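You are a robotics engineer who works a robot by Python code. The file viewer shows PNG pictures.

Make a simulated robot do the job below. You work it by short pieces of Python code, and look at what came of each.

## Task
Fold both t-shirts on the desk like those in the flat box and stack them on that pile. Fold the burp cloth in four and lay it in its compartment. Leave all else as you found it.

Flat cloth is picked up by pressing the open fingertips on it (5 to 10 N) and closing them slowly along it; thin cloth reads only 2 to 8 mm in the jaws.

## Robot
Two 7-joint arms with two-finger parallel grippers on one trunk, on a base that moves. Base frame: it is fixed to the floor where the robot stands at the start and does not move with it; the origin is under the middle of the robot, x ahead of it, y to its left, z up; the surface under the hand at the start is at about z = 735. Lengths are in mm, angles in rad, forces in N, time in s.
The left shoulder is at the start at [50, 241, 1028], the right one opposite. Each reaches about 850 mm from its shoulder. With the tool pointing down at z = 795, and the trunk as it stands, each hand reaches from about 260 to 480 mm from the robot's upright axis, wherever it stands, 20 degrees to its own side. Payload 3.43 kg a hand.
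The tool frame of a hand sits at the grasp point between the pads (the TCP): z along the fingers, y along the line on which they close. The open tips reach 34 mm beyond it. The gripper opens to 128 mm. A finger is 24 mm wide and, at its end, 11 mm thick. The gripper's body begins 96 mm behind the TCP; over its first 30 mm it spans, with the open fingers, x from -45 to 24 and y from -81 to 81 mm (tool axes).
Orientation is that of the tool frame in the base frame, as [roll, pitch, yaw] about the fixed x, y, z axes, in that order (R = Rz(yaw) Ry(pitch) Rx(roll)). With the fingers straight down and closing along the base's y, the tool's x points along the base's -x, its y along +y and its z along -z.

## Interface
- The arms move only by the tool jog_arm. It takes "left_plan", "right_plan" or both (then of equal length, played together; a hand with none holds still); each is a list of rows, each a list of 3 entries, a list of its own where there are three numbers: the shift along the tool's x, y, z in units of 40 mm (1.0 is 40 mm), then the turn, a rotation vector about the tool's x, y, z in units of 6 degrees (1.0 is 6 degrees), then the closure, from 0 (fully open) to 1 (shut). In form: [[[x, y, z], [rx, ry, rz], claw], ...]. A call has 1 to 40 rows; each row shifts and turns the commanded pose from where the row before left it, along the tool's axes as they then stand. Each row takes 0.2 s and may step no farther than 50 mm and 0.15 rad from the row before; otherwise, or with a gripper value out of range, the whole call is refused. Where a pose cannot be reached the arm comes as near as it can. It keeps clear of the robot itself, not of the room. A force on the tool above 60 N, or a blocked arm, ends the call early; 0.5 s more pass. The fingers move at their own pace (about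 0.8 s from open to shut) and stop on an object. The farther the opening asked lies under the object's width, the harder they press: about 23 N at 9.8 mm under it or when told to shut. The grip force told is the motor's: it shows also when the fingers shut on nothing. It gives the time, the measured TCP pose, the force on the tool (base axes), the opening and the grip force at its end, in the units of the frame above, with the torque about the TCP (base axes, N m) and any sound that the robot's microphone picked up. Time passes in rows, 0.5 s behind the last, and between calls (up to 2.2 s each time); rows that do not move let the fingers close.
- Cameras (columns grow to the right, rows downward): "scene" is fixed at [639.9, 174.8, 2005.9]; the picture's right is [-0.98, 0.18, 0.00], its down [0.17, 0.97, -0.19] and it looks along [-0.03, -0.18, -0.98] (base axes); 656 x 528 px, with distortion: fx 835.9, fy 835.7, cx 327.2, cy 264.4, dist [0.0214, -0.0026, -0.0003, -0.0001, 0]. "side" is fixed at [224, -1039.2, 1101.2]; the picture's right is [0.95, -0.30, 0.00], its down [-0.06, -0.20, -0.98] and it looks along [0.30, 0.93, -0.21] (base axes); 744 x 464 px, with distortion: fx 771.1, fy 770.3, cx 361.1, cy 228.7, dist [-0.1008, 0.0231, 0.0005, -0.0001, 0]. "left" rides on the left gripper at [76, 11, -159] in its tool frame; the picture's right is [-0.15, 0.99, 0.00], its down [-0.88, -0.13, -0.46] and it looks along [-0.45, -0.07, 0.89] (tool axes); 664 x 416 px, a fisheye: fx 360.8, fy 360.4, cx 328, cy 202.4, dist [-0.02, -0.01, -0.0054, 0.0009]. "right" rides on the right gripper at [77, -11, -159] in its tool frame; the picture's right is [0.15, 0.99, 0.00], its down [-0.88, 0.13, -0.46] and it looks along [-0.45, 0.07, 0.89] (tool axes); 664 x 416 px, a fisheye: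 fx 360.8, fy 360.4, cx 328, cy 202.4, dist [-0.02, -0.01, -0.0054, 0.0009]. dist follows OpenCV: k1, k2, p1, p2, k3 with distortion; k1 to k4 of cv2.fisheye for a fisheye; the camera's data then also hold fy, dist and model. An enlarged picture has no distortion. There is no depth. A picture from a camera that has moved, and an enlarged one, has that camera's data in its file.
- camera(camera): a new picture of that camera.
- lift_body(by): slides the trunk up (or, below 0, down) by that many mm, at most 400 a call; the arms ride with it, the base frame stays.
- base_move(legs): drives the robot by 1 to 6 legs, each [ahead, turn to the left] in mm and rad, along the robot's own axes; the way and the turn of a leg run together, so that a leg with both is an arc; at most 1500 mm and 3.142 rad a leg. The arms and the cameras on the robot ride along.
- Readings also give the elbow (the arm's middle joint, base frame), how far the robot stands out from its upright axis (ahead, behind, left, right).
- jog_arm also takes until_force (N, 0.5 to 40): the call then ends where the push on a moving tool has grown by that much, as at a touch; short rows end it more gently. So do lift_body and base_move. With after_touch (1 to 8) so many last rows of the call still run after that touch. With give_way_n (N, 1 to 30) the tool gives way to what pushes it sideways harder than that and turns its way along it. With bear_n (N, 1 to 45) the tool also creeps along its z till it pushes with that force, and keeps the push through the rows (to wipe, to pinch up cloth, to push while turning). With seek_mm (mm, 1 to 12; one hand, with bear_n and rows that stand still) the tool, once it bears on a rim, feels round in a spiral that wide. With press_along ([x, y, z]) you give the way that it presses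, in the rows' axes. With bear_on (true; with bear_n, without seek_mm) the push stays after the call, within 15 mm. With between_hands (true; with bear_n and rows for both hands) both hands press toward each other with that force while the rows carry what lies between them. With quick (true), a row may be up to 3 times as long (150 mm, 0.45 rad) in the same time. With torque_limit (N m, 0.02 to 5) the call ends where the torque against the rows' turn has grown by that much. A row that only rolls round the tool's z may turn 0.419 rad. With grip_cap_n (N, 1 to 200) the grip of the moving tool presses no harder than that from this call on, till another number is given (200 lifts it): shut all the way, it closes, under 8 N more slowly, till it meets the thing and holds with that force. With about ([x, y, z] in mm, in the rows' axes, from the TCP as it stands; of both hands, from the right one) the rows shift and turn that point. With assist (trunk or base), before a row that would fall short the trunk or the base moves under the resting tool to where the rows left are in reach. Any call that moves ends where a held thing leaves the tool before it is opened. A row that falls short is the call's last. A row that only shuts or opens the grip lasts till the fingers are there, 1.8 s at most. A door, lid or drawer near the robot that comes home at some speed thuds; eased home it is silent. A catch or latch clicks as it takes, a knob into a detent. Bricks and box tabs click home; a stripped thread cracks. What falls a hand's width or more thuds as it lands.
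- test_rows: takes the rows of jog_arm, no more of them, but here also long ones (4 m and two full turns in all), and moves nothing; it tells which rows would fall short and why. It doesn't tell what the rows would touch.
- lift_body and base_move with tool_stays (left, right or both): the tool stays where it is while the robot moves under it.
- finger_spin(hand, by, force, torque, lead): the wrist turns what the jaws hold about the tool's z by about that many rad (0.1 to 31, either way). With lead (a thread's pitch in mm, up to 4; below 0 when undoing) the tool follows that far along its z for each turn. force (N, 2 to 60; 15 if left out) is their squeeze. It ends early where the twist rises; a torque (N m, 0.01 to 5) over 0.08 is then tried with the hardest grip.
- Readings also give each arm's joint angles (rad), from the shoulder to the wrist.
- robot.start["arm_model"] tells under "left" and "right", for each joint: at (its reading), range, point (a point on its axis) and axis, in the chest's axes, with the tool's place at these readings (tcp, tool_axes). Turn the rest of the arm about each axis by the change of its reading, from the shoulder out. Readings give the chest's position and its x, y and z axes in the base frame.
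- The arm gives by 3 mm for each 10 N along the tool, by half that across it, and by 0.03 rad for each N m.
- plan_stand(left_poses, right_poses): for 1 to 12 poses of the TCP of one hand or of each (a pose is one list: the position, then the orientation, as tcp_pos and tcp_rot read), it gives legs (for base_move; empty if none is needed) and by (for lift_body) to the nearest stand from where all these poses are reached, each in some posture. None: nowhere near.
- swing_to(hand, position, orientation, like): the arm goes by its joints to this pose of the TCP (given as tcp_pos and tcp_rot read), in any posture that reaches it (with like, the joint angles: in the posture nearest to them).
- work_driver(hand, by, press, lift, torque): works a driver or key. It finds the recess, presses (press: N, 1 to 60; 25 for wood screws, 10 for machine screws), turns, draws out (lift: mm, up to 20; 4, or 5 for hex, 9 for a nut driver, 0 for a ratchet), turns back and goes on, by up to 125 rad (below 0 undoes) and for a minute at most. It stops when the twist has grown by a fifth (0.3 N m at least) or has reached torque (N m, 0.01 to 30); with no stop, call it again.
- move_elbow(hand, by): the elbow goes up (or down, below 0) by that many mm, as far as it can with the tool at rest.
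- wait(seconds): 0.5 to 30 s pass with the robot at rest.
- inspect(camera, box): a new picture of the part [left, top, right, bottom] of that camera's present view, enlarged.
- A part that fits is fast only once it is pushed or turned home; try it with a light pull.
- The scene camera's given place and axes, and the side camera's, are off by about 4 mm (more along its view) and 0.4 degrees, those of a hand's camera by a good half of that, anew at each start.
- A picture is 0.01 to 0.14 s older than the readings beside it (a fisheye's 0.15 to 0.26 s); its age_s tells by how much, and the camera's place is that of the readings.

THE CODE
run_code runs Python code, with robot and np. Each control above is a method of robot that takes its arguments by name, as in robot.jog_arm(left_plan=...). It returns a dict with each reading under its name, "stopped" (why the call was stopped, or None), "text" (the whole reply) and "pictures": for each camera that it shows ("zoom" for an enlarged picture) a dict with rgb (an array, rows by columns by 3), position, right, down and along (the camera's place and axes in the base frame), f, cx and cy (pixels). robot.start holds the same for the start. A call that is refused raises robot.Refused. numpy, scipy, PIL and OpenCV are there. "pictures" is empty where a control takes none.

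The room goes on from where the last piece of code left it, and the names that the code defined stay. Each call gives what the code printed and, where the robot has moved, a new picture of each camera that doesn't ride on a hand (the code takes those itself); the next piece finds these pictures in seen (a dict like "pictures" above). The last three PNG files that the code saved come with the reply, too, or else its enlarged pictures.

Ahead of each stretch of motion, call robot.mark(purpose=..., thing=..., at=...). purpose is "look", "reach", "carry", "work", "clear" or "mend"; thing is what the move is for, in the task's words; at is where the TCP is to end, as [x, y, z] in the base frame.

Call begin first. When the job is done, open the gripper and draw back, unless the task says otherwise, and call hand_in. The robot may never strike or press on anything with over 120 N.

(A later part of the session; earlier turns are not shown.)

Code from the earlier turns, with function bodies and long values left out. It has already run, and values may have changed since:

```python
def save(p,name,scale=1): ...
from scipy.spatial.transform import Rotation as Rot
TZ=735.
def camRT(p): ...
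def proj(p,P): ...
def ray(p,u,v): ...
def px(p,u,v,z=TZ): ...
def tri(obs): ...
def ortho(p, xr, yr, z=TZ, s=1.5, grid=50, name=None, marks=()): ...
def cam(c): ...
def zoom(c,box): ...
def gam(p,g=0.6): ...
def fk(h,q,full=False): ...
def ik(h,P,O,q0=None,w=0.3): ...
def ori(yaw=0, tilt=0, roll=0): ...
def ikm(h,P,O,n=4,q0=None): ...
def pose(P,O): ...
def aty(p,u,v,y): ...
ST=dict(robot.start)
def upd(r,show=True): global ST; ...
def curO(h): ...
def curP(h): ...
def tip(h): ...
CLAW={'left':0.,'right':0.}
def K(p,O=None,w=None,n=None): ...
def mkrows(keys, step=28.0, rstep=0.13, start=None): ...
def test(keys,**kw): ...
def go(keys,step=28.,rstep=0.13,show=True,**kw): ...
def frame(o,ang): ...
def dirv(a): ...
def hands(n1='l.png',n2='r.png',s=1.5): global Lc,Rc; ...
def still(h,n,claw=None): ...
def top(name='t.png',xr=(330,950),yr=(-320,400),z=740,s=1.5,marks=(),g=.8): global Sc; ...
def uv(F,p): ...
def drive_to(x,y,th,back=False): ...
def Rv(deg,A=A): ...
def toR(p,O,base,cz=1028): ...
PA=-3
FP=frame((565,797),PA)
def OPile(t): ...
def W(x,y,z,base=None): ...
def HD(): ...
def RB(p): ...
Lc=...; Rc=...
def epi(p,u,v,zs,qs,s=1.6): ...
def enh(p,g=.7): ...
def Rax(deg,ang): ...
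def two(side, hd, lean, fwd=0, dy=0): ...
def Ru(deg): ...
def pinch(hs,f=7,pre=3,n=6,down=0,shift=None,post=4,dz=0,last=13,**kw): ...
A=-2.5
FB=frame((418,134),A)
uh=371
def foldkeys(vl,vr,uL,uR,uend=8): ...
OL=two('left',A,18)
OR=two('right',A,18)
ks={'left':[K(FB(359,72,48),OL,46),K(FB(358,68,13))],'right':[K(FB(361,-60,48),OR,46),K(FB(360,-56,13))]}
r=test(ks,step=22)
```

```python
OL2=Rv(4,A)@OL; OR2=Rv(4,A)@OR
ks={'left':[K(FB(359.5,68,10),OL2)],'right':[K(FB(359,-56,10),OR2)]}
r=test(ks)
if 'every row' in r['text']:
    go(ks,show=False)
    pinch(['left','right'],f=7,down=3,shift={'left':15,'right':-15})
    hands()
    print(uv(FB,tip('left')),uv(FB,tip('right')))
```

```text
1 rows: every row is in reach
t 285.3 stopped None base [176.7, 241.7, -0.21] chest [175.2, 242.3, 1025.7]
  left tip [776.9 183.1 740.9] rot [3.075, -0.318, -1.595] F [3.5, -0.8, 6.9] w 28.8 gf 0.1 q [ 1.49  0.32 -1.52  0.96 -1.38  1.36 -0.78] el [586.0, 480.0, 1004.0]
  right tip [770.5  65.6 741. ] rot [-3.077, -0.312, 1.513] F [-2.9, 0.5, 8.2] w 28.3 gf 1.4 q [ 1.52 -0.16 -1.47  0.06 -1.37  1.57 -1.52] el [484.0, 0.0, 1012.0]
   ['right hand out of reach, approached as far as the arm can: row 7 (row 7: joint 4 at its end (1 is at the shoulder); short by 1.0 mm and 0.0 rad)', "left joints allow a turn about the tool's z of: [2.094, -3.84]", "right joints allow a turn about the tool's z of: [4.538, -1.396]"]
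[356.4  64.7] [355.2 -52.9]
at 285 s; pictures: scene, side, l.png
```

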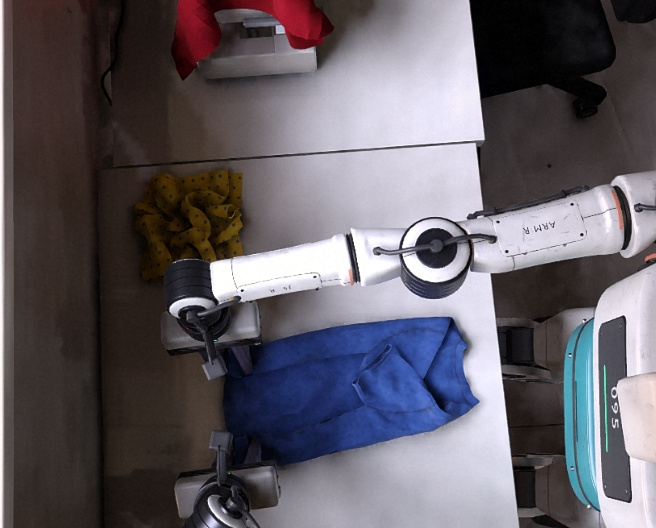

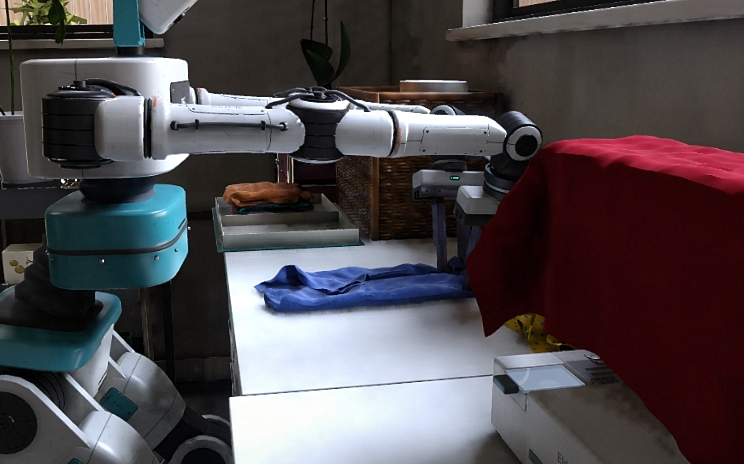

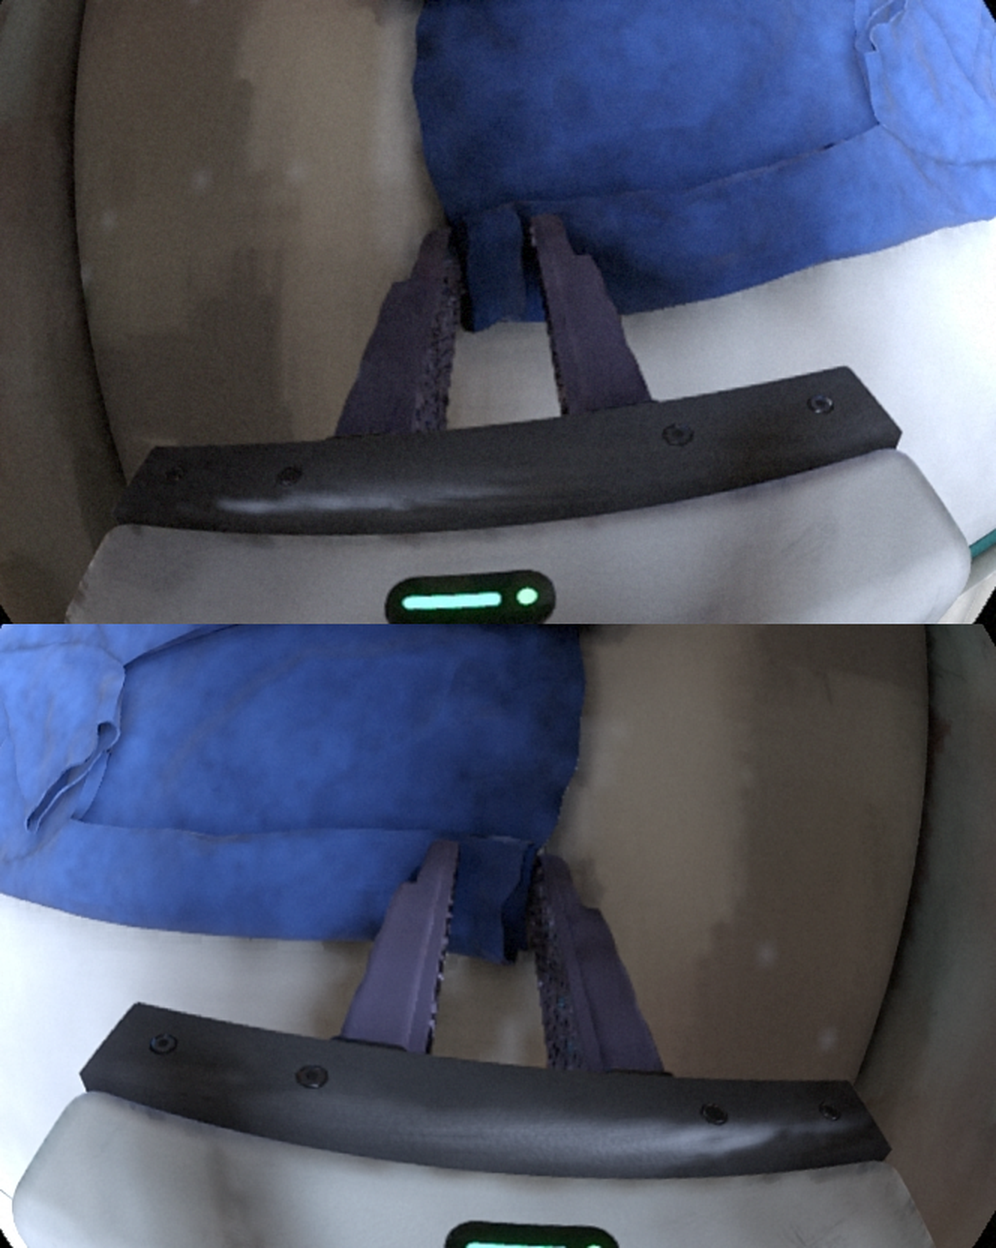

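```python
CLAW['left']=1-28.8/128; CLAW['right']=1-28.3/128
tl,tr=tip('left'),tip('right'); d=-dirv(A)
ks={'left':[K(tl+d*2.5,None,23,1),K(tl+d*4.5,None,18,1),K(tl+d*6.5,None,13,1),K(tl+d*10,OL,0,1),K(tl+d*10,None,0,4)],
    'right':[K(tr+d*2.5,Rv(3,A)@OR,23,1),K(tr+d*4.5,Rv(2,A)@OR,18,1),K(tr+d*6.5,Rv(1,A)@OR,13,1),K(tr+d*10,OR,0,1),K(tr+d*10,None,0,4)]}
rows,_=mkrows(ks)
for k,v in rows.items(): print(k,[(np.round(a,2).tolist(),np.round(b,2).tolist(),round(c,2)) for a,b,c in v])
```

```text
left_plan [([-0.0, 0.06, 0.0], [0.0, 0.0, 0.0], 0.82), ([-0.0, 0.05, 0.0], [0.0, 0.0, 0.0], 0.86), ([-0.0, 0.05, 0.0], [0.0, 0.0, 0.0], 0.9), ([0.0, 0.14, 0.01], [0.58, -0.04, 0.18], 1.0), ([-0.0, -0.0, 0.0], [-0.0, -0.0, 0.0], 1.0), ([0.0, 0.0, 0.0], [0.0, 0.0, 0.0], 1.0), ([0.0, 0.0, 0.0], [0.0, 0.0, 0.0], 1.0), ([0.0, 0.0, 0.0], [0.0, 0.0, 0.0], 1.0)]
right_plan [([-0.0, -0.07, 0.0], [-0.1, 0.02, 0.02], 0.82), ([-0.0, -0.06, 0.0], [-0.16, -0.0, -0.05], 0.86), ([-0.0, -0.06, 0.0], [-0.16, -0.0, -0.05], 0.9), ([-0.0, -0.1, 0.0], [-0.16, 0.0, -0.05], 1.0), ([0.0, 0.0, 0.0], [-0.0, 0.0, -0.0], 1.0), ([0.0, 0.0, 0.0], [0.0, 0.0, 0.0], 1.0), ([0.0, 0.0, 0.0], [0.0, 0.0, 0.0], 1.0), ([0.0, 0.0, 0.0], [0.0, 0.0, 0.0], 1.0)]
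at 285 s; pictures: none, as the robot has not moved
```

```python
go(ks)
hands()
print(uv(FB,tip('left')),uv(FB,tip('right')))
```

```text
t 287.1 stopped None base [176.6, 241.7, -0.21] chest [175.3, 242.4, 1026.5]
  left tip [767.3 182.9 742. ] rot [3.14, -0.316, -1.611] F [2.0, -0.9, 6.2] w 8.3 gf 10.0 q [ 1.5   0.39 -1.54  1.14 -1.43  1.3  -0.68] el [584.0, 501.0, 1006.0]
  right tip [762.2  66.8 742.3] rot [3.128, -0.312, 1.529] F [1.0, -0.2, 8.0] w 6.9 gf 7.7 q [ 1.49  0.17 -1.48  0.74 -1.4   1.43 -1.19] el [468.0, -102.0, 1003.0]
   ["left joints allow a turn about the tool's z of: [2.269, -3.665]", "right joints allow a turn about the tool's z of: [4.189, -1.745]"]
[346.9  64.1] [346.8 -52.1]
at 287 s; pictures: scene, side, l.png
```

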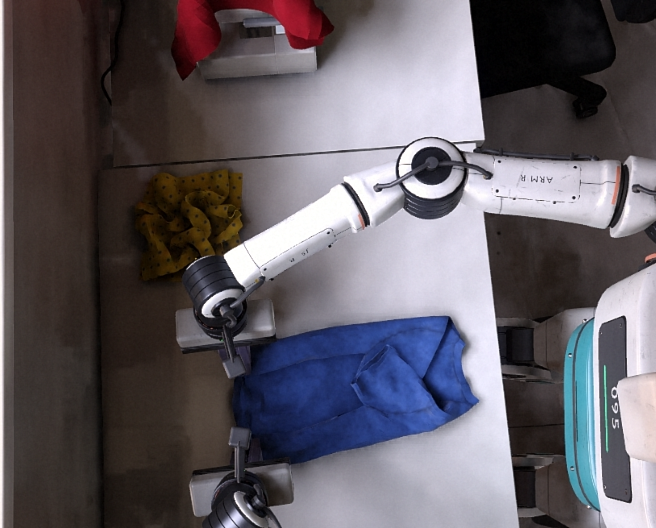

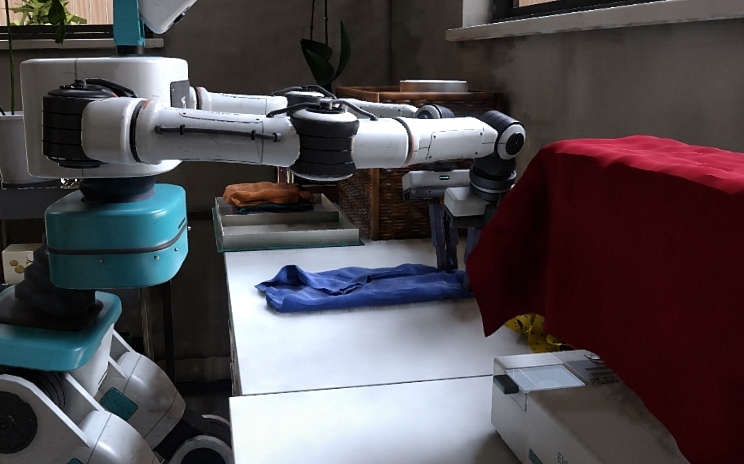

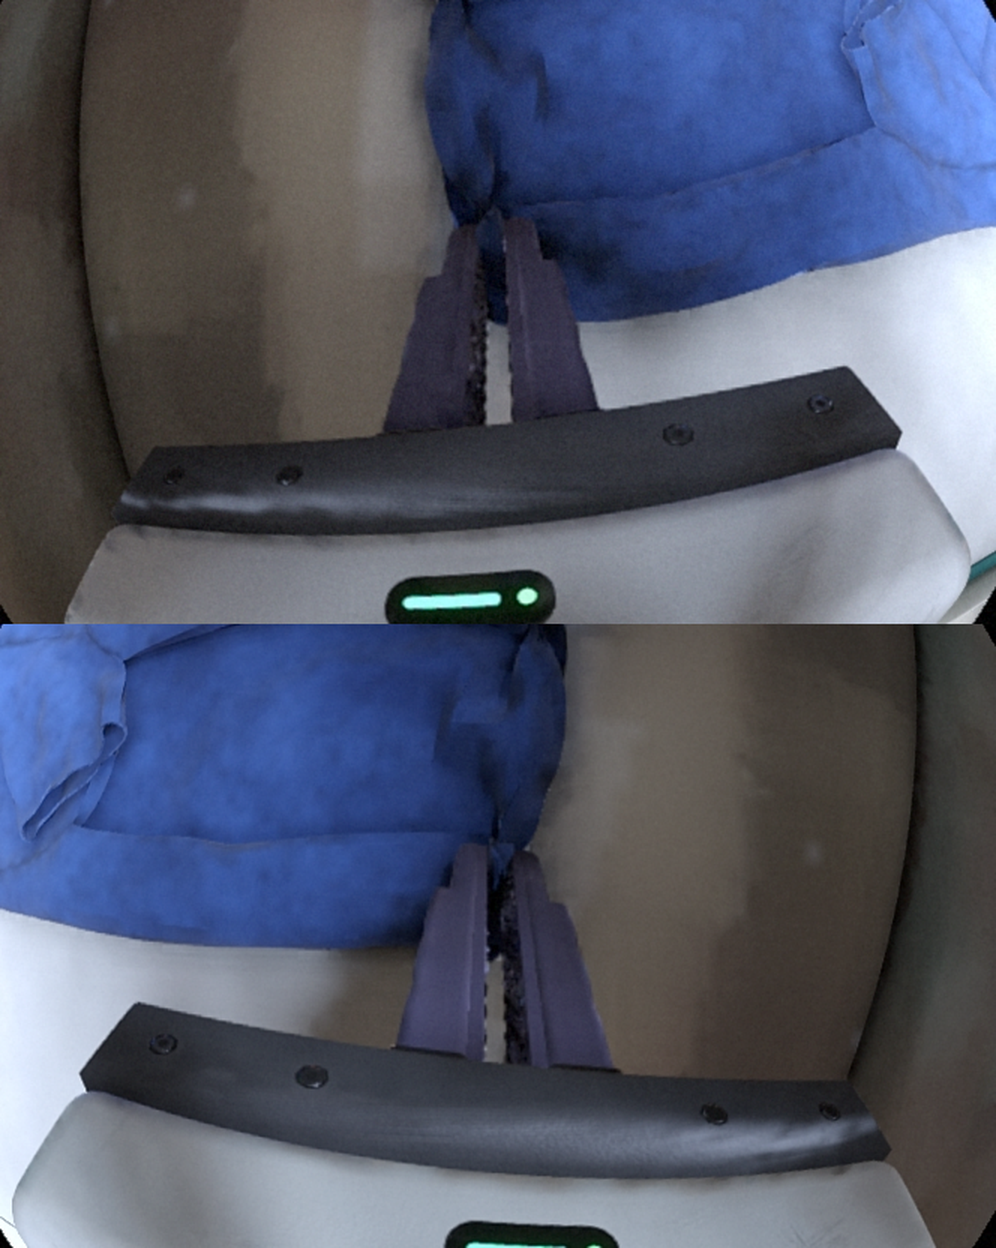

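```python
ks={'left':[],'right':[]}
for th in [14,32,54,78,102,126,148]:
    t=np.radians(th); u=187+160*np.cos(t); z=10+140*np.sin(t); dv=-8*th/150
    ks['left'].append(K(FB(u,64+dv+1,z),OL)); ks['right'].append(K(FB(u,-52+dv-1,z),OR))
r=test(ks,step=22)
if 'every row' in r['text']:
    robot.mark(purpose='work',thing='blue t-shirt, fold in half',at=list(map(float,FB(28,56,65))))
    go(ks,step=22)
    top(); hands()
```

```text
21 rows: every row is in reach
t 291.7 stopped None base [176.6, 241.7, -0.21] chest [176.3, 242.1, 1025.7]
  left tip [470.6 189.7 814.4] rot [3.136, -0.312, -1.62] F [0.2, 0.5, -0.8] w 7.6 gf 8.0 q [ 1.7   0.57 -1.51  2.31 -1.5   1.3   0.35] el [571.0, 557.0, 1062.0]
  right tip [465.2  70.4 814.3] rot [-3.133, -0.314, 1.52] F [-0.8, -0.2, 0.0] w 6.2 gf 5.4 q [ 1.57  0.92 -1.4   2.27 -1.33  1.41 -0.37] el [324.0, -276.0, 1030.0]
   ["left joints allow a turn about the tool's z of: [3.316, -2.618]", "right joints allow a turn about the tool's z of: [3.491, -2.618]"]
  !! left off by [-1.2  0.9 -4.7]
  !! right off by [-1.4 -0.5 -4.9]
at 292 s; pictures: scene, side, t.png, l.png
```

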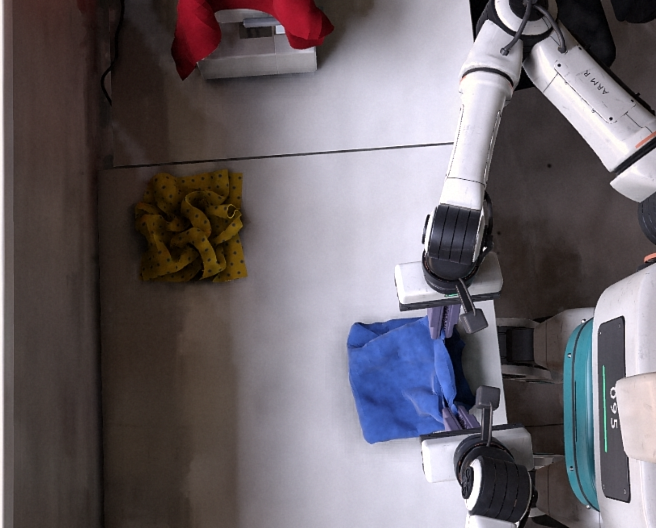

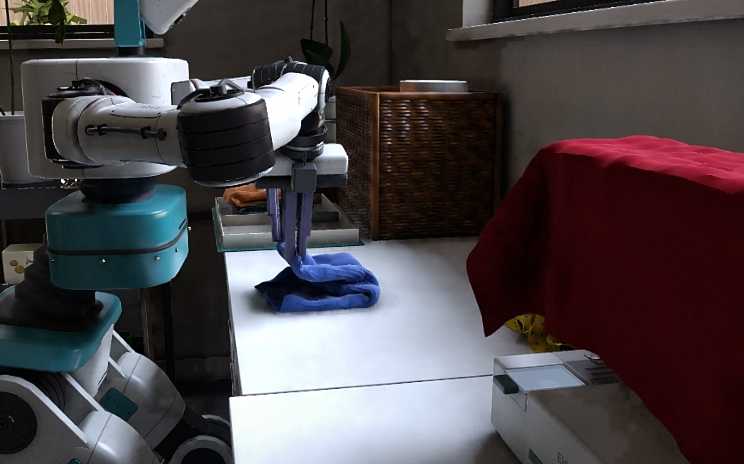

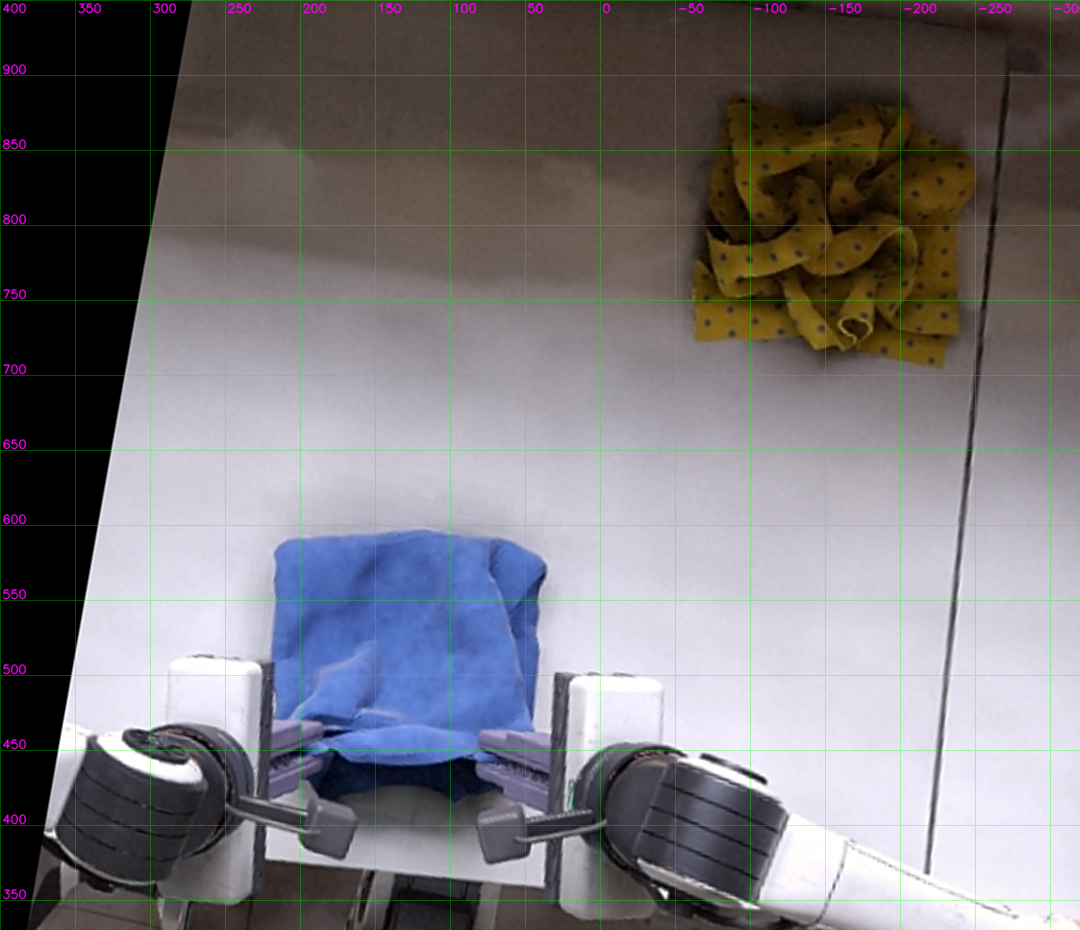

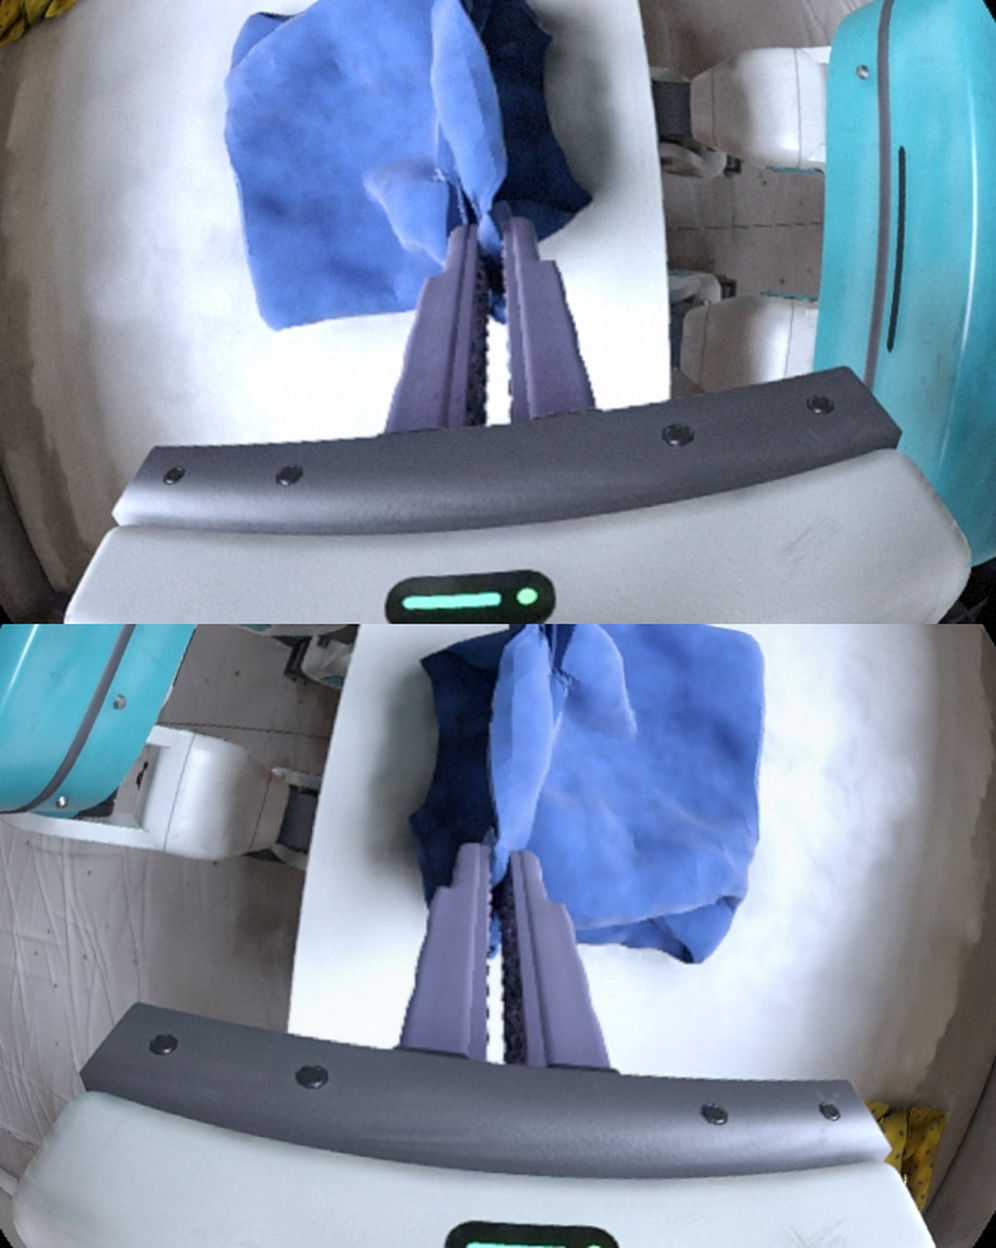

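```python
ks={'left':[K(FB(34,57,56),OL),K(FB(24,57,36),OL),K(FB(22,57,34),OL,28,3),K(FB(0,57,32),Rv(8,A)@OL),K(FB(-22,60,34),Rv(16,A)@OL),K(FB(0,95,95),Rv(8,A)@OL,40)],
    'right':[K(FB(34,-61,54),OR),K(FB(24,-61,30),OR),K(FB(22,-61,28),OR,28,3),K(FB(0,-61,26),Rv(8,A)@OR),K(FB(-22,-64,28),Rv(16,A)@OR),K(FB(0,-110,95),Rv(8,A)@OR,40)]}
r=test(ks,step=16)
if 'every row' in r['text']:
    go(ks,step=16)
    top(); hands()
```

```text
17 rows: every row is in reach
t 300.8 stopped None base [176.6, 241.7, -0.21] chest [176.2, 242.1, 1026.7]
  left tip [422.4 229.1 830.2] rot [2.997, -0.312, -1.564] F [-0.8, 0.4, -3.0] w 40.5 gf 0.1 q [ 1.71  0.7  -1.45  2.44 -1.32  1.28  0.37] el [556.0, 596.0, 1064.0]
  right tip [413.6  24.1 830.3] rot [-3.0, -0.314, 1.487] F [-1.2, -0.2, -0.3] w 41.2 gf 0.0 q [ 1.59  1.11 -1.36  2.31 -1.14  1.52 -0.49] el [269.0, -300.0, 1034.0]
   ["left joints allow a turn about the tool's z of: [3.316, -4.014]", "right joints allow a turn about the tool's z of: [3.491, -2.618]"]
at 301 s; pictures: scene, side, t.png, l.png
```

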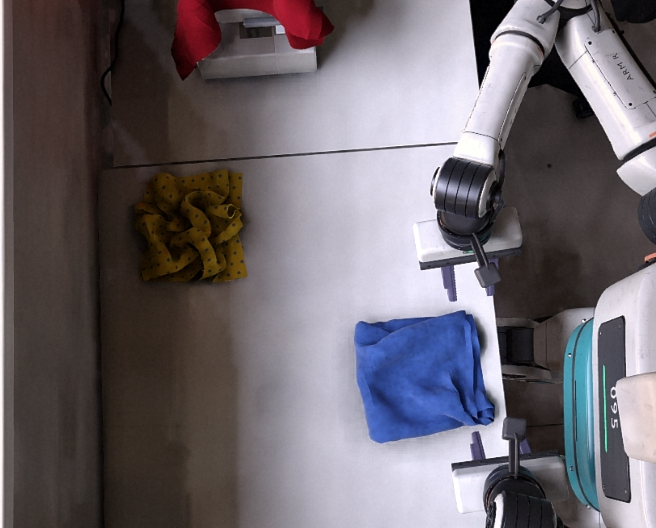

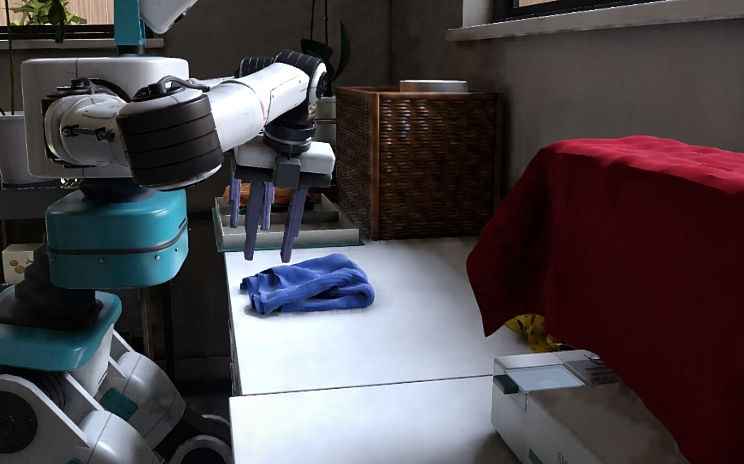

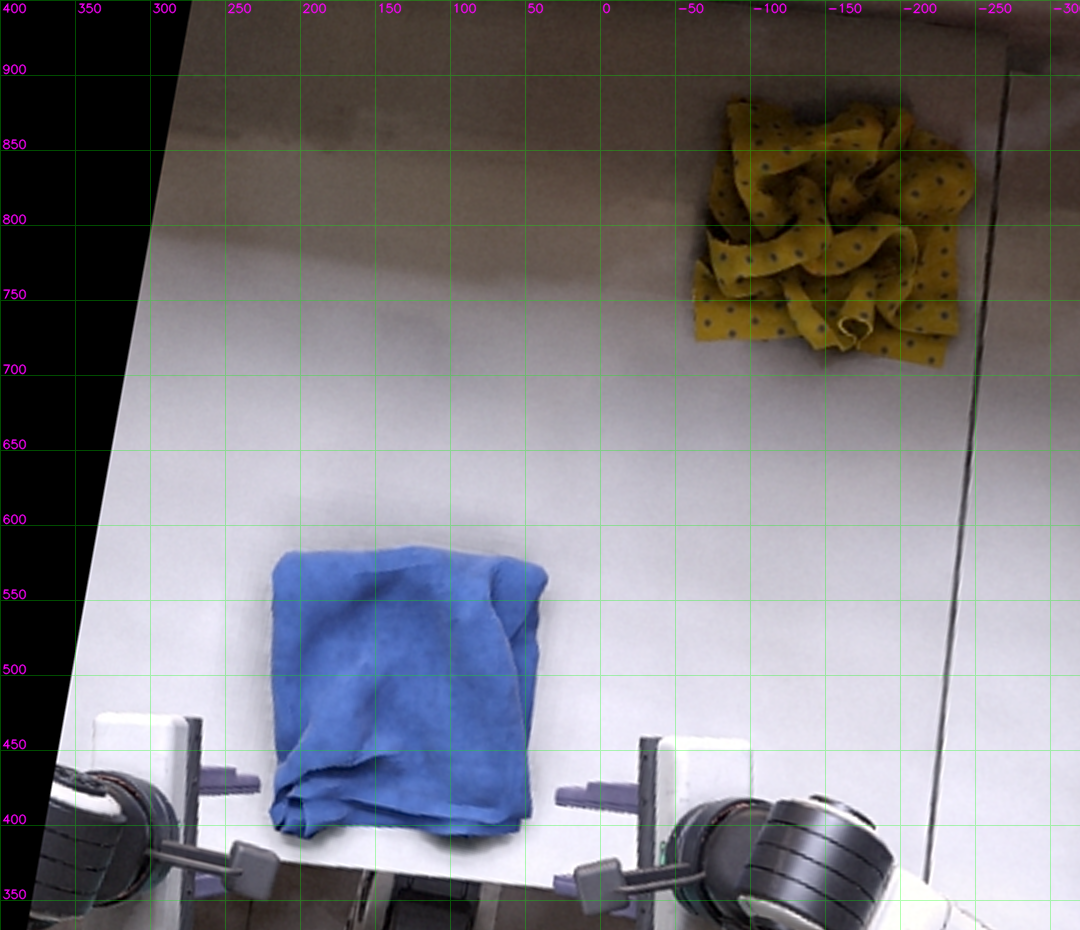

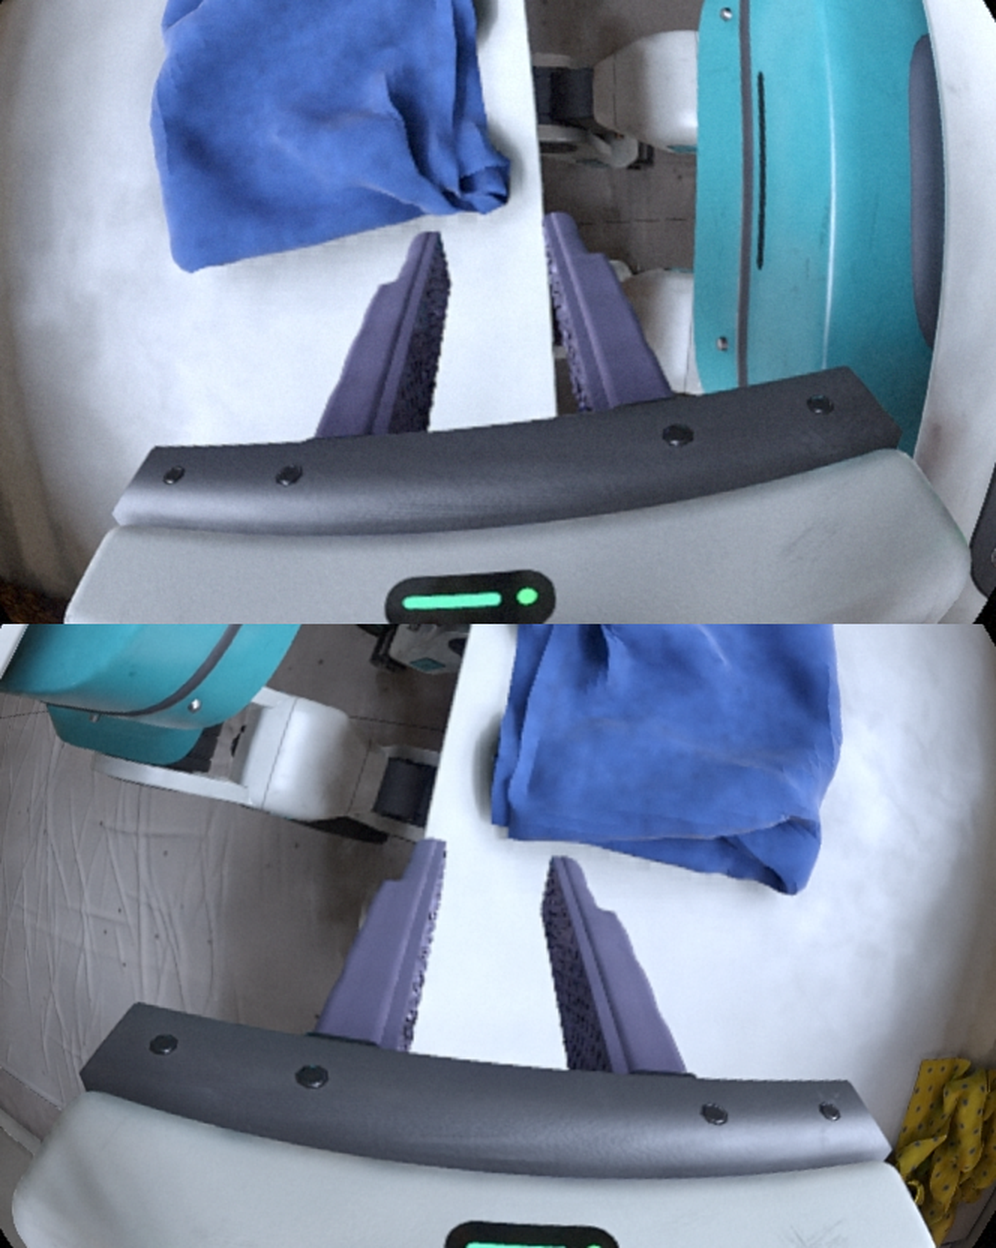

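```python
for k,v in ST.items():
    if k not in('text','pictures'): print(k,':',str(v)[:200])
z=zoom('side',[200,200,420,340]); save(z,'z.png',1)
```

```text
stopped : None
time : 300.8
left_tcp_pos : [427.2, 239.5, 862.2]
left_tcp_rot : [2.997, -0.312, -1.564]
left_force : [-0.8, 0.4, -3.0]
left_ft_torque : [-0.15, 0.02, 0.02]
left_gripper_width : 40.5
left_gripper_force : 0.1
left_joint angles : [1.712, 0.702, -1.452, 2.436, -1.325, 1.281, 0.37]
left_elbow : [556.0, 596.0, 1064.0]
right_tcp_pos : [417.5, 13.3, 862.3]
right_tcp_rot : [-3.0, -0.314, 1.487]
right_force : [-1.2, -0.2, -0.3]
right_ft_torque : [0.11, -0.21, -0.13]
right_gripper_width : 41.2
right_gripper_force : 0.0
right_joint angles : [1.59, 1.112, -1.363, 2.313, -1.14, 1.518, -0.492]
right_elbow : [269.0, -300.0, 1034.0]
trunk travel left (down, up) : [-197.0, 204.0]
robot x, y, heading : [176.6, 241.7, -0.21]
stands out : [380.0, 280.0, 490.0, 570.0]
chest position : [176.2, 242.1, 1026.7]
chest axes : [[0.9774, -0.2112, 0.0], [0.2112, 0.9774, 0.0], [0.0, 0.0, 1.0]]
arm_model : {'left': {'at': [1.94203, 0.65188, -1.64654, 1.58947, -1.27182, 1.71479, -2.19301], 'range': [[-1.15192, 2.96706], [-0.40143, 2.56563], [-2.56563, 2.56563], [0.03491, 2.51327], [-2.86234, 2.86234], [-
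left joints allow a turn about the tool's z of : [3.316, -4.014]
right joints allow a turn about the tool's z of : [3.491, -2.618]
left_mean force : [2.09, -0.92, 6.34]
right_mean force : [0.88, -0.22, 7.9]
right hand out of reach, approached as far as the arm can : row 7 (row 7: joint 4 at its end (1 is at the shoulder); short by 1.0 mm and 0.0 rad)
at 301 s; pictures: z.png
```

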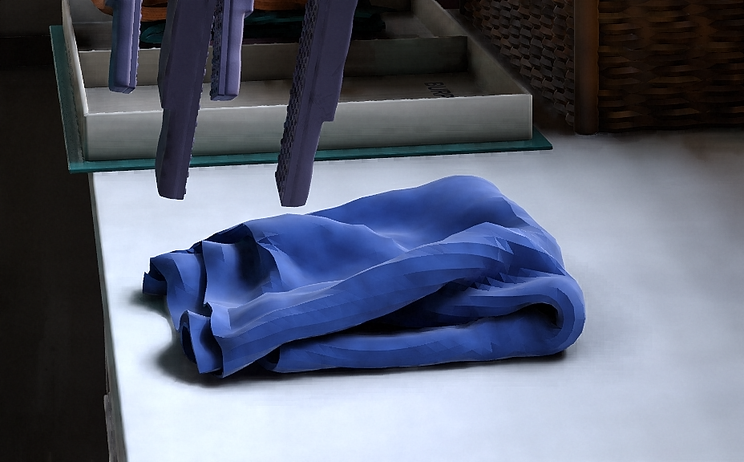

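```python
def layposes(lean=17,tl=(15,30,45)):
    out=[]
    for (u,z),t in zip([(105,265),(30,175),(-90,100)],tl):
        out.append({h:(FP(u,s*56,z),two(h,PA,lean,fwd=t)) for h,s in(('left',1),('right',-1))})
    return out
def evalstand(b,cz):
    res=[]
    for h in('left','right'):
        q=np.array(ST[h+'_joint angles']); es=[];els=[]
        for ps in layposes():
            P,O=toR(*ps[h],b,cz); q,e=ik(h,P,O,q); es.append(round(e,1))
            pts=fk(h,q,True)[2]; el=Rot.from_euler('z',b[2]).apply(pts[3])+[b[0],b[1],cz]; els.append(el.round(0).tolist())
        res.append((es,els))
    return res
for (x,y,hd) in [(176,242,50),(176,242,60),(176,400,40),(176,400,50),(170,500,30),(170,500,40),(150,600,20),(150,600,30)]:
    for cz in (1028,1150):
        r=evalstand((x,y,np.radians(hd)),cz)
        print(x,y,hd,cz,'L',r[0][0],'R',r[1][0],'R elbow',r[1][1])
```

```text
176 242 50 1028 L [np.float64(121.8), np.float64(45.7), np.float64(0.0)] R [np.float64(1.5), np.float64(0.0), np.float64(8.4)] R elbow [[496.0, 396.0, 1140.0], [546.0, 380.0, 1119.0], [473.0, 425.0, 1021.0]]
176 242 50 1150 L [np.float64(105.6), np.float64(40.8), np.float64(0.0)] R [np.float64(0.0), np.float64(0.0), np.float64(12.5)] R elbow [[584.0, 362.0, 1215.0], [556.0, 387.0, 1184.0], [462.0, 412.0, 1052.0]]
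176 242 60 1028 L [np.float64(148.9), np.float64(73.3), np.float64(6.7)] R [np.float64(0.0), np.float64(0.0), np.float64(0.0)] R elbow [[602.0, 377.0, 1150.0], [591.0, 397.0, 1125.0], [485.0, 461.0, 1083.0]]
176 242 60 1150 L [np.float64(133.9), np.float64(69.3), np.float64(15.9)] R [np.float64(0.0), np.float64(0.0), np.float64(0.0)] R elbow [[639.0, 365.0, 1212.0], [602.0, 407.0, 1179.0], [475.0, 467.0, 1122.0]]
176 400 40 1028 L [np.float64(39.1), np.float64(0.0), np.float64(0.0)] R [np.float64(0.0), np.float64(0.0), np.float64(0.0)] R elbow [[621.0, 375.0, 1158.0], [610.0, 407.0, 1142.0], [520.0, 508.0, 1104.0]]
176 400 40 1150 L [np.float64(19.4), np.float64(0.0), np.float64(0.0)] R [np.float64(0.0), np.float64(0.0), np.float64(0.0)] R elbow [[649.0, 367.0, 1212.0], [625.0, 421.0, 1181.0], [518.0, 519.0, 1127.0]]
176 400 50 1028 L [np.float64(65.3), np.float64(0.0), np.float64(0.0)] R [np.float64(0.0), np.float64(0.0), np.float64(0.0)] R elbow [[661.0, 386.0, 1146.0], [646.0, 432.0, 1130.0], [543.0, 545.0, 1103.0]]
176 400 50 1150 L [np.float64(46.8), np.float64(0.0), np.float64(0.0)] R [np.float64(0.0), np.float64(0.0), np.float64(0.0)] R elbow [[685.0, 377.0, 1201.0], [658.0, 445.0, 1168.0], [543.0, 552.0, 1110.0]]
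170 500 30 1028 L [np.float64(0.0), np.float64(0.0), np.float64(0.0)] R [np.float64(0.0), np.float64(0.0), np.float64(0.0)] R elbow [[611.0, 375.0, 1156.0], [608.0, 407.0, 1142.0], [530.0, 537.0, 1124.0]]
170 500 30 1150 L [np.float64(0.0), np.float64(0.0), np.float64(0.0)] R [np.float64(0.0), np.float64(0.0), np.float64(0.0)] R elbow [[635.0, 365.0, 1208.0], [626.0, 420.0, 1174.0], [539.0, 546.0, 1113.0]]
170 500 40 1028 L [np.float64(16.2), np.float64(0.0), np.float64(0.0)] R [np.float64(0.0), np.float64(0.0), np.float64(0.0)] R elbow [[649.0, 384.0, 1143.0], [644.0, 431.0, 1131.0], [554.0, 578.0, 1111.0]]
170 500 40 1150 L [np.float64(0.0), np.float64(0.0), np.float64(0.0)] R [np.float64(0.0), np.float64(0.0), np.float64(0.0)] R elbow [[669.0, 373.0, 1197.0], [658.0, 444.0, 1162.0], [559.0, 585.0, 1105.0]]
150 600 20 1028 L [np.float64(0.0), np.float64(0.0), np.float64(15.8)] R [np.float64(0.0), np.float64(0.0), np.float64(0.0)] R elbow [[565.0, 379.0, 1149.0], [573.0, 389.0, 1129.0], [537.0, 542.0, 1114.0]]
150 600 20 1150 L [np.float64(0.0), np.float64(0.0), np.float64(0.0)] R [np.float64(0.0), np.float64(0.0), np.float64(0.0)] R elbow [[584.0, 364.0, 1203.0], [590.0, 398.0, 1159.0], [544.0, 539.0, 1084.0]]
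150 600 30 1028 L [np.float64(0.0), np.float64(0.0), np.float64(0.0)] R [np.float64(0.0), np.float64(0.0), np.float64(0.0)] R elbow [[603.0, 382.0, 1135.0], [611.0, 408.0, 1119.0], [560.0, 589.0, 1103.0]]
150 600 30 1150 L [np.float64(0.0), np.float64(0.0), np.float64(0.0)] R [np.float64(0.0), np.float64(0.0), np.float64(0.0)] R elbow [[618.0, 366.0, 1192.0], [624.0, 417.0, 1149.0], [560.0, 602.0, 1114.0]]
at 301 s; pictures: none, as the robot has not moved
```

```python
print(robot.start['stands out'], robot.start.get('left_tcp_pos'), robot.start.get('left_elbow'))
p=cam('side'); save(gam(p,.5),'s.png',1.6)
p=cam('scene'); save(gam(p,.55),'t.png',1.6)
import os,glob; print(sorted(glob.glob('*.png')))
```

```text
[530.0, 280.0, 480.0, 490.0] [479.6, 184.0, 932.9] [291.0, 413.0, 1120.0]
['a.png', 'b.png', 'c.png', 'l.png', 'r.png', 's.png', 't.png', 'z.png']
at 301 s; pictures: s.png, t.png
```

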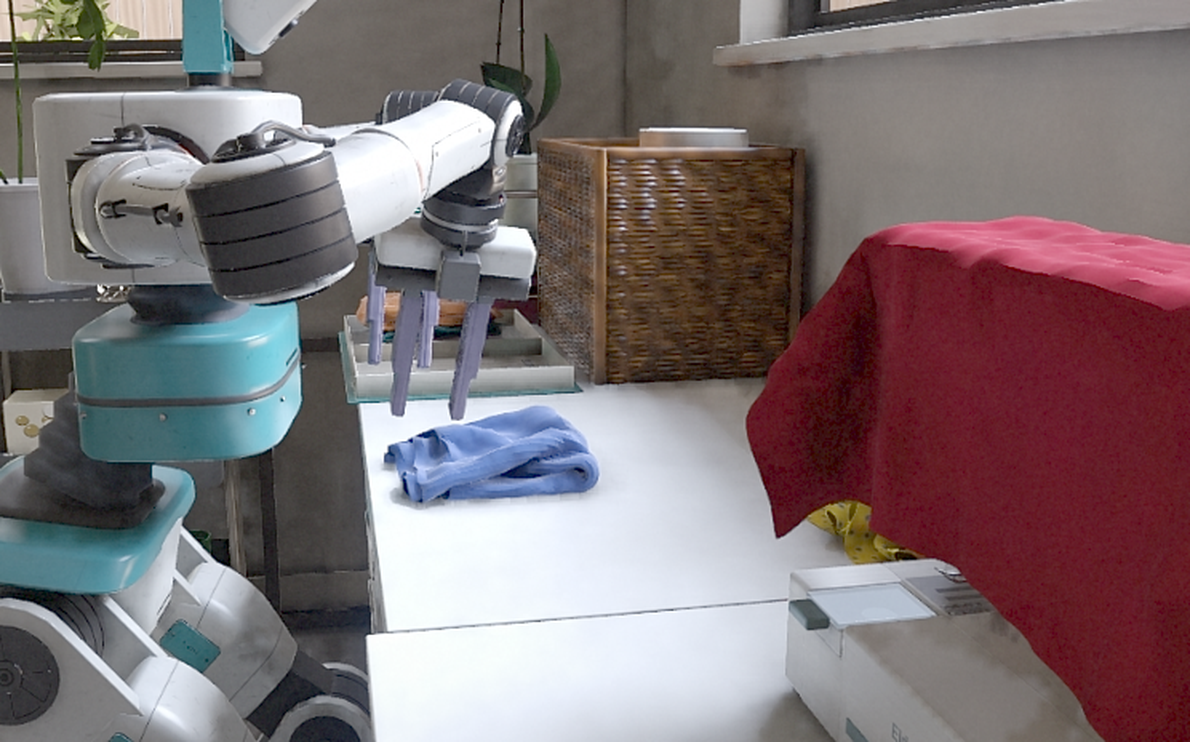

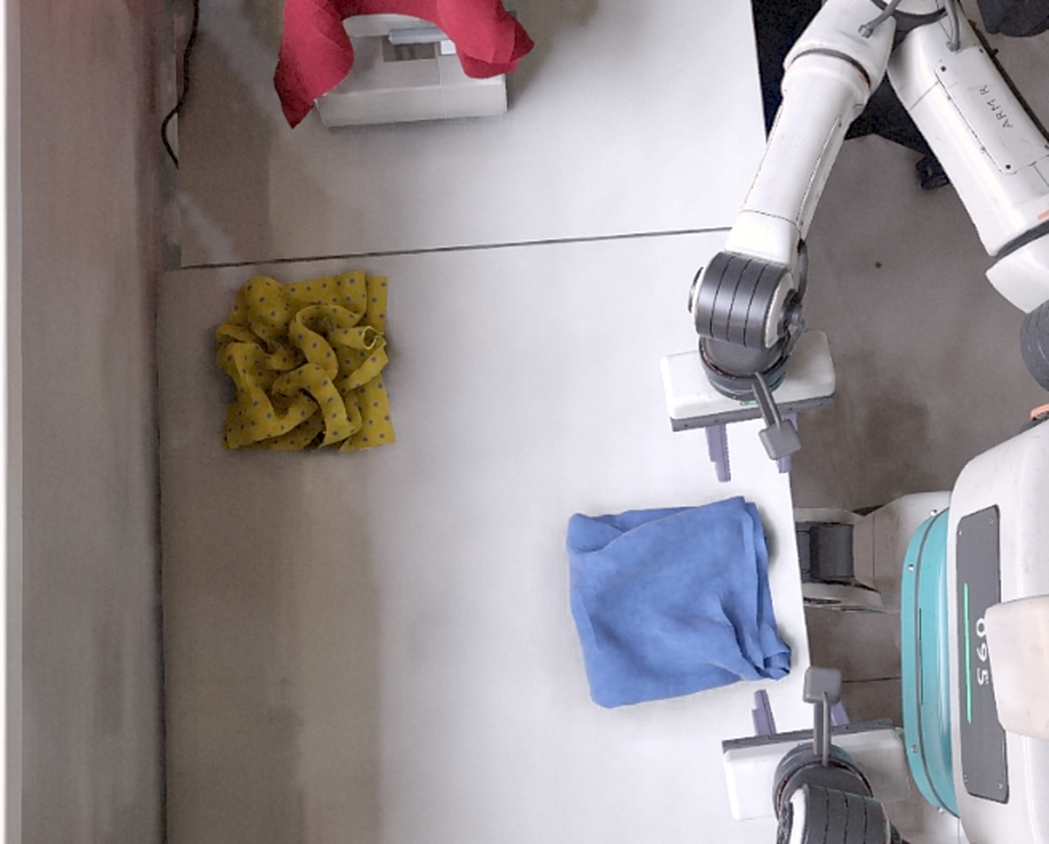

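```python
A=-2.0
OL=two('left',A,18); OR=two('right',A,18)
OL2=Rv(8,A)@OL; OR2=Rv(8,A)@OR
ks={'left':[K([520,205,TZ+100],OL2,48),K([574,186,TZ+66],OL2)],
    'right':[K([515,50,TZ+100],OR2,48),K([571,72,TZ+66],OR2)]}
k2={'left':ks['left']+[K([574,183,TZ+24])],'right':ks['right']+[K([571,76,TZ+24])]}
r=test(k2,step=22)
if 'every row' in r['text']:
    robot.mark(purpose='reach',thing='fold edge of the blue t-shirt',at=[574,193,790])
    go(k2,step=22)
    hands()
```

```text
11 rows: every row is in reach
t 303.5 stopped None base [176.6, 241.7, -0.21] chest [176.1, 242.2, 1026.0]
  left tip [573.5 182.9 758.2] rot [2.992, -0.305, -1.564] F [0.7, -0.3, -1.5] w 47.6 gf 0.0 q [ 1.53  0.58 -1.57  1.87 -1.43  1.27 -0.11] el [572.0, 561.0, 1015.0]
  right tip [570.8  75.8 758.6] rot [-2.99, -0.309, 1.485] F [-1.4, -1.0, 1.8] w 46.9 gf 0.1 q [ 1.48  0.63 -1.49  1.71 -1.34  1.45 -0.66] el [394.0, -223.0, 1003.0]
   ["left joints allow a turn about the tool's z of: [2.793, -3.142]", "right joints allow a turn about the tool's z of: [4.189, -2.269]"]
at 303 s; pictures: scene, side, l.png
```

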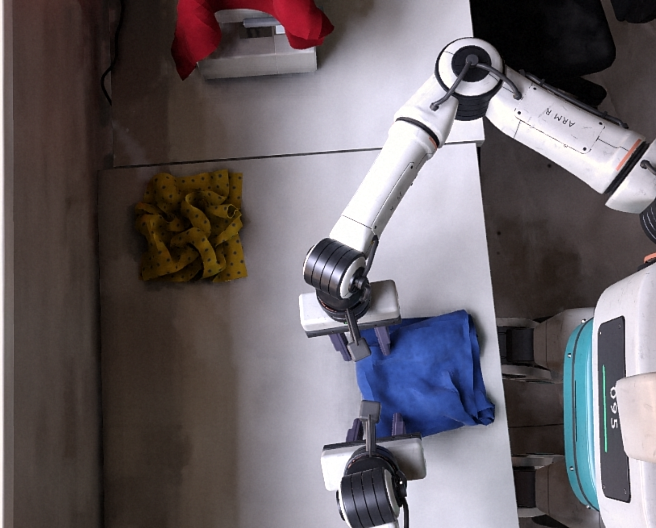

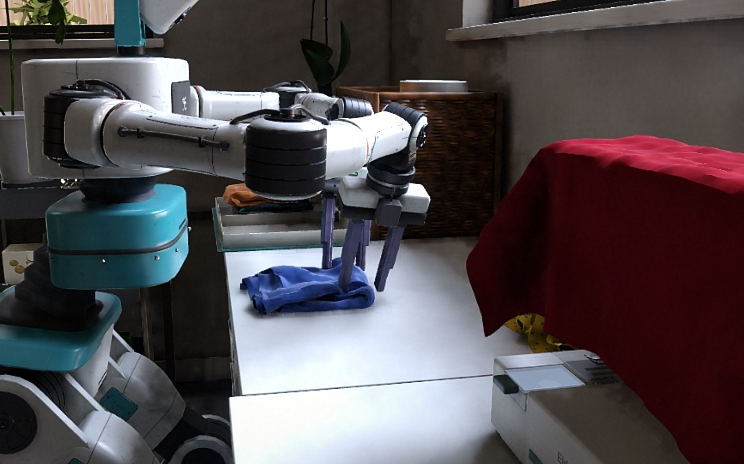

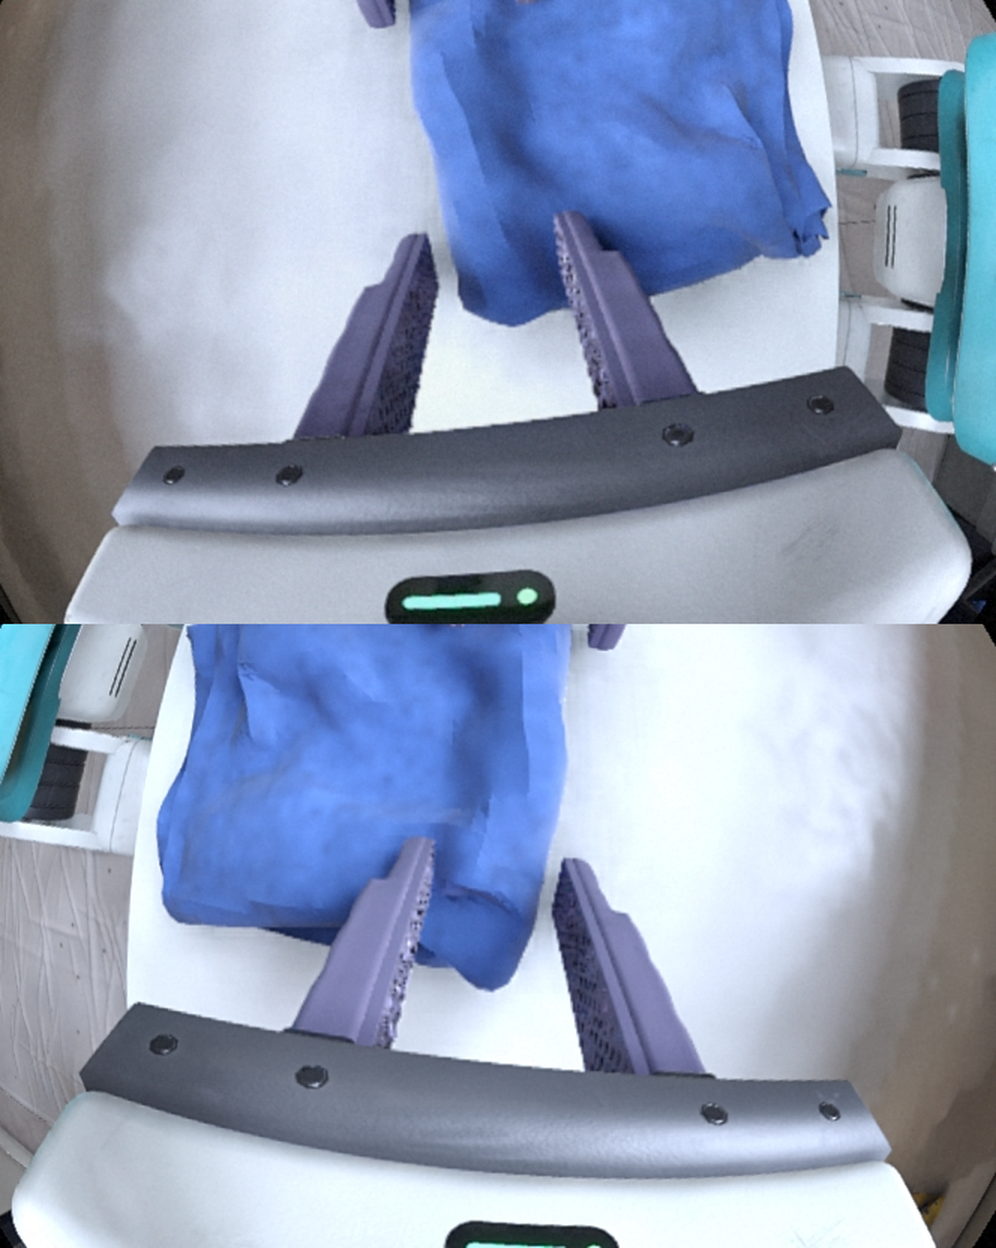

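```python
go({'left':[K([575,185,TZ+14])],'right':[K([572,73,TZ+14])]},show=False)
pinch(['left','right'],f=6,down=2,shift={'left':12,'right':-12},last=20,n=5,post=5)
hands()
```

```text
t 307.6 stopped None base [176.6, 241.7, -0.21] chest [175.7, 242.3, 1026.0]
  left tip [563.2 182.1 745.4] rot [3.0, -0.311, -1.564] F [2.0, 1.7, 6.1] w 8.7 gf 20.2 q [ 1.51  0.59 -1.58  1.91 -1.48  1.24 -0.08] el [571.0, 563.0, 1008.0]
  right tip [560.2  76.3 746.1] rot [-2.991, -0.311, 1.489] F [-0.2, -1.5, 5.7] w 8.7 gf 12.0 q [ 1.45  0.66 -1.5   1.75 -1.36  1.42 -0.65] el [388.0, -227.0, 996.0]
   ["left joints allow a turn about the tool's z of: [2.793, -3.142]", "right joints allow a turn about the tool's z of: [3.665, -2.269]"]
at 308 s; pictures: scene, side, l.png
```

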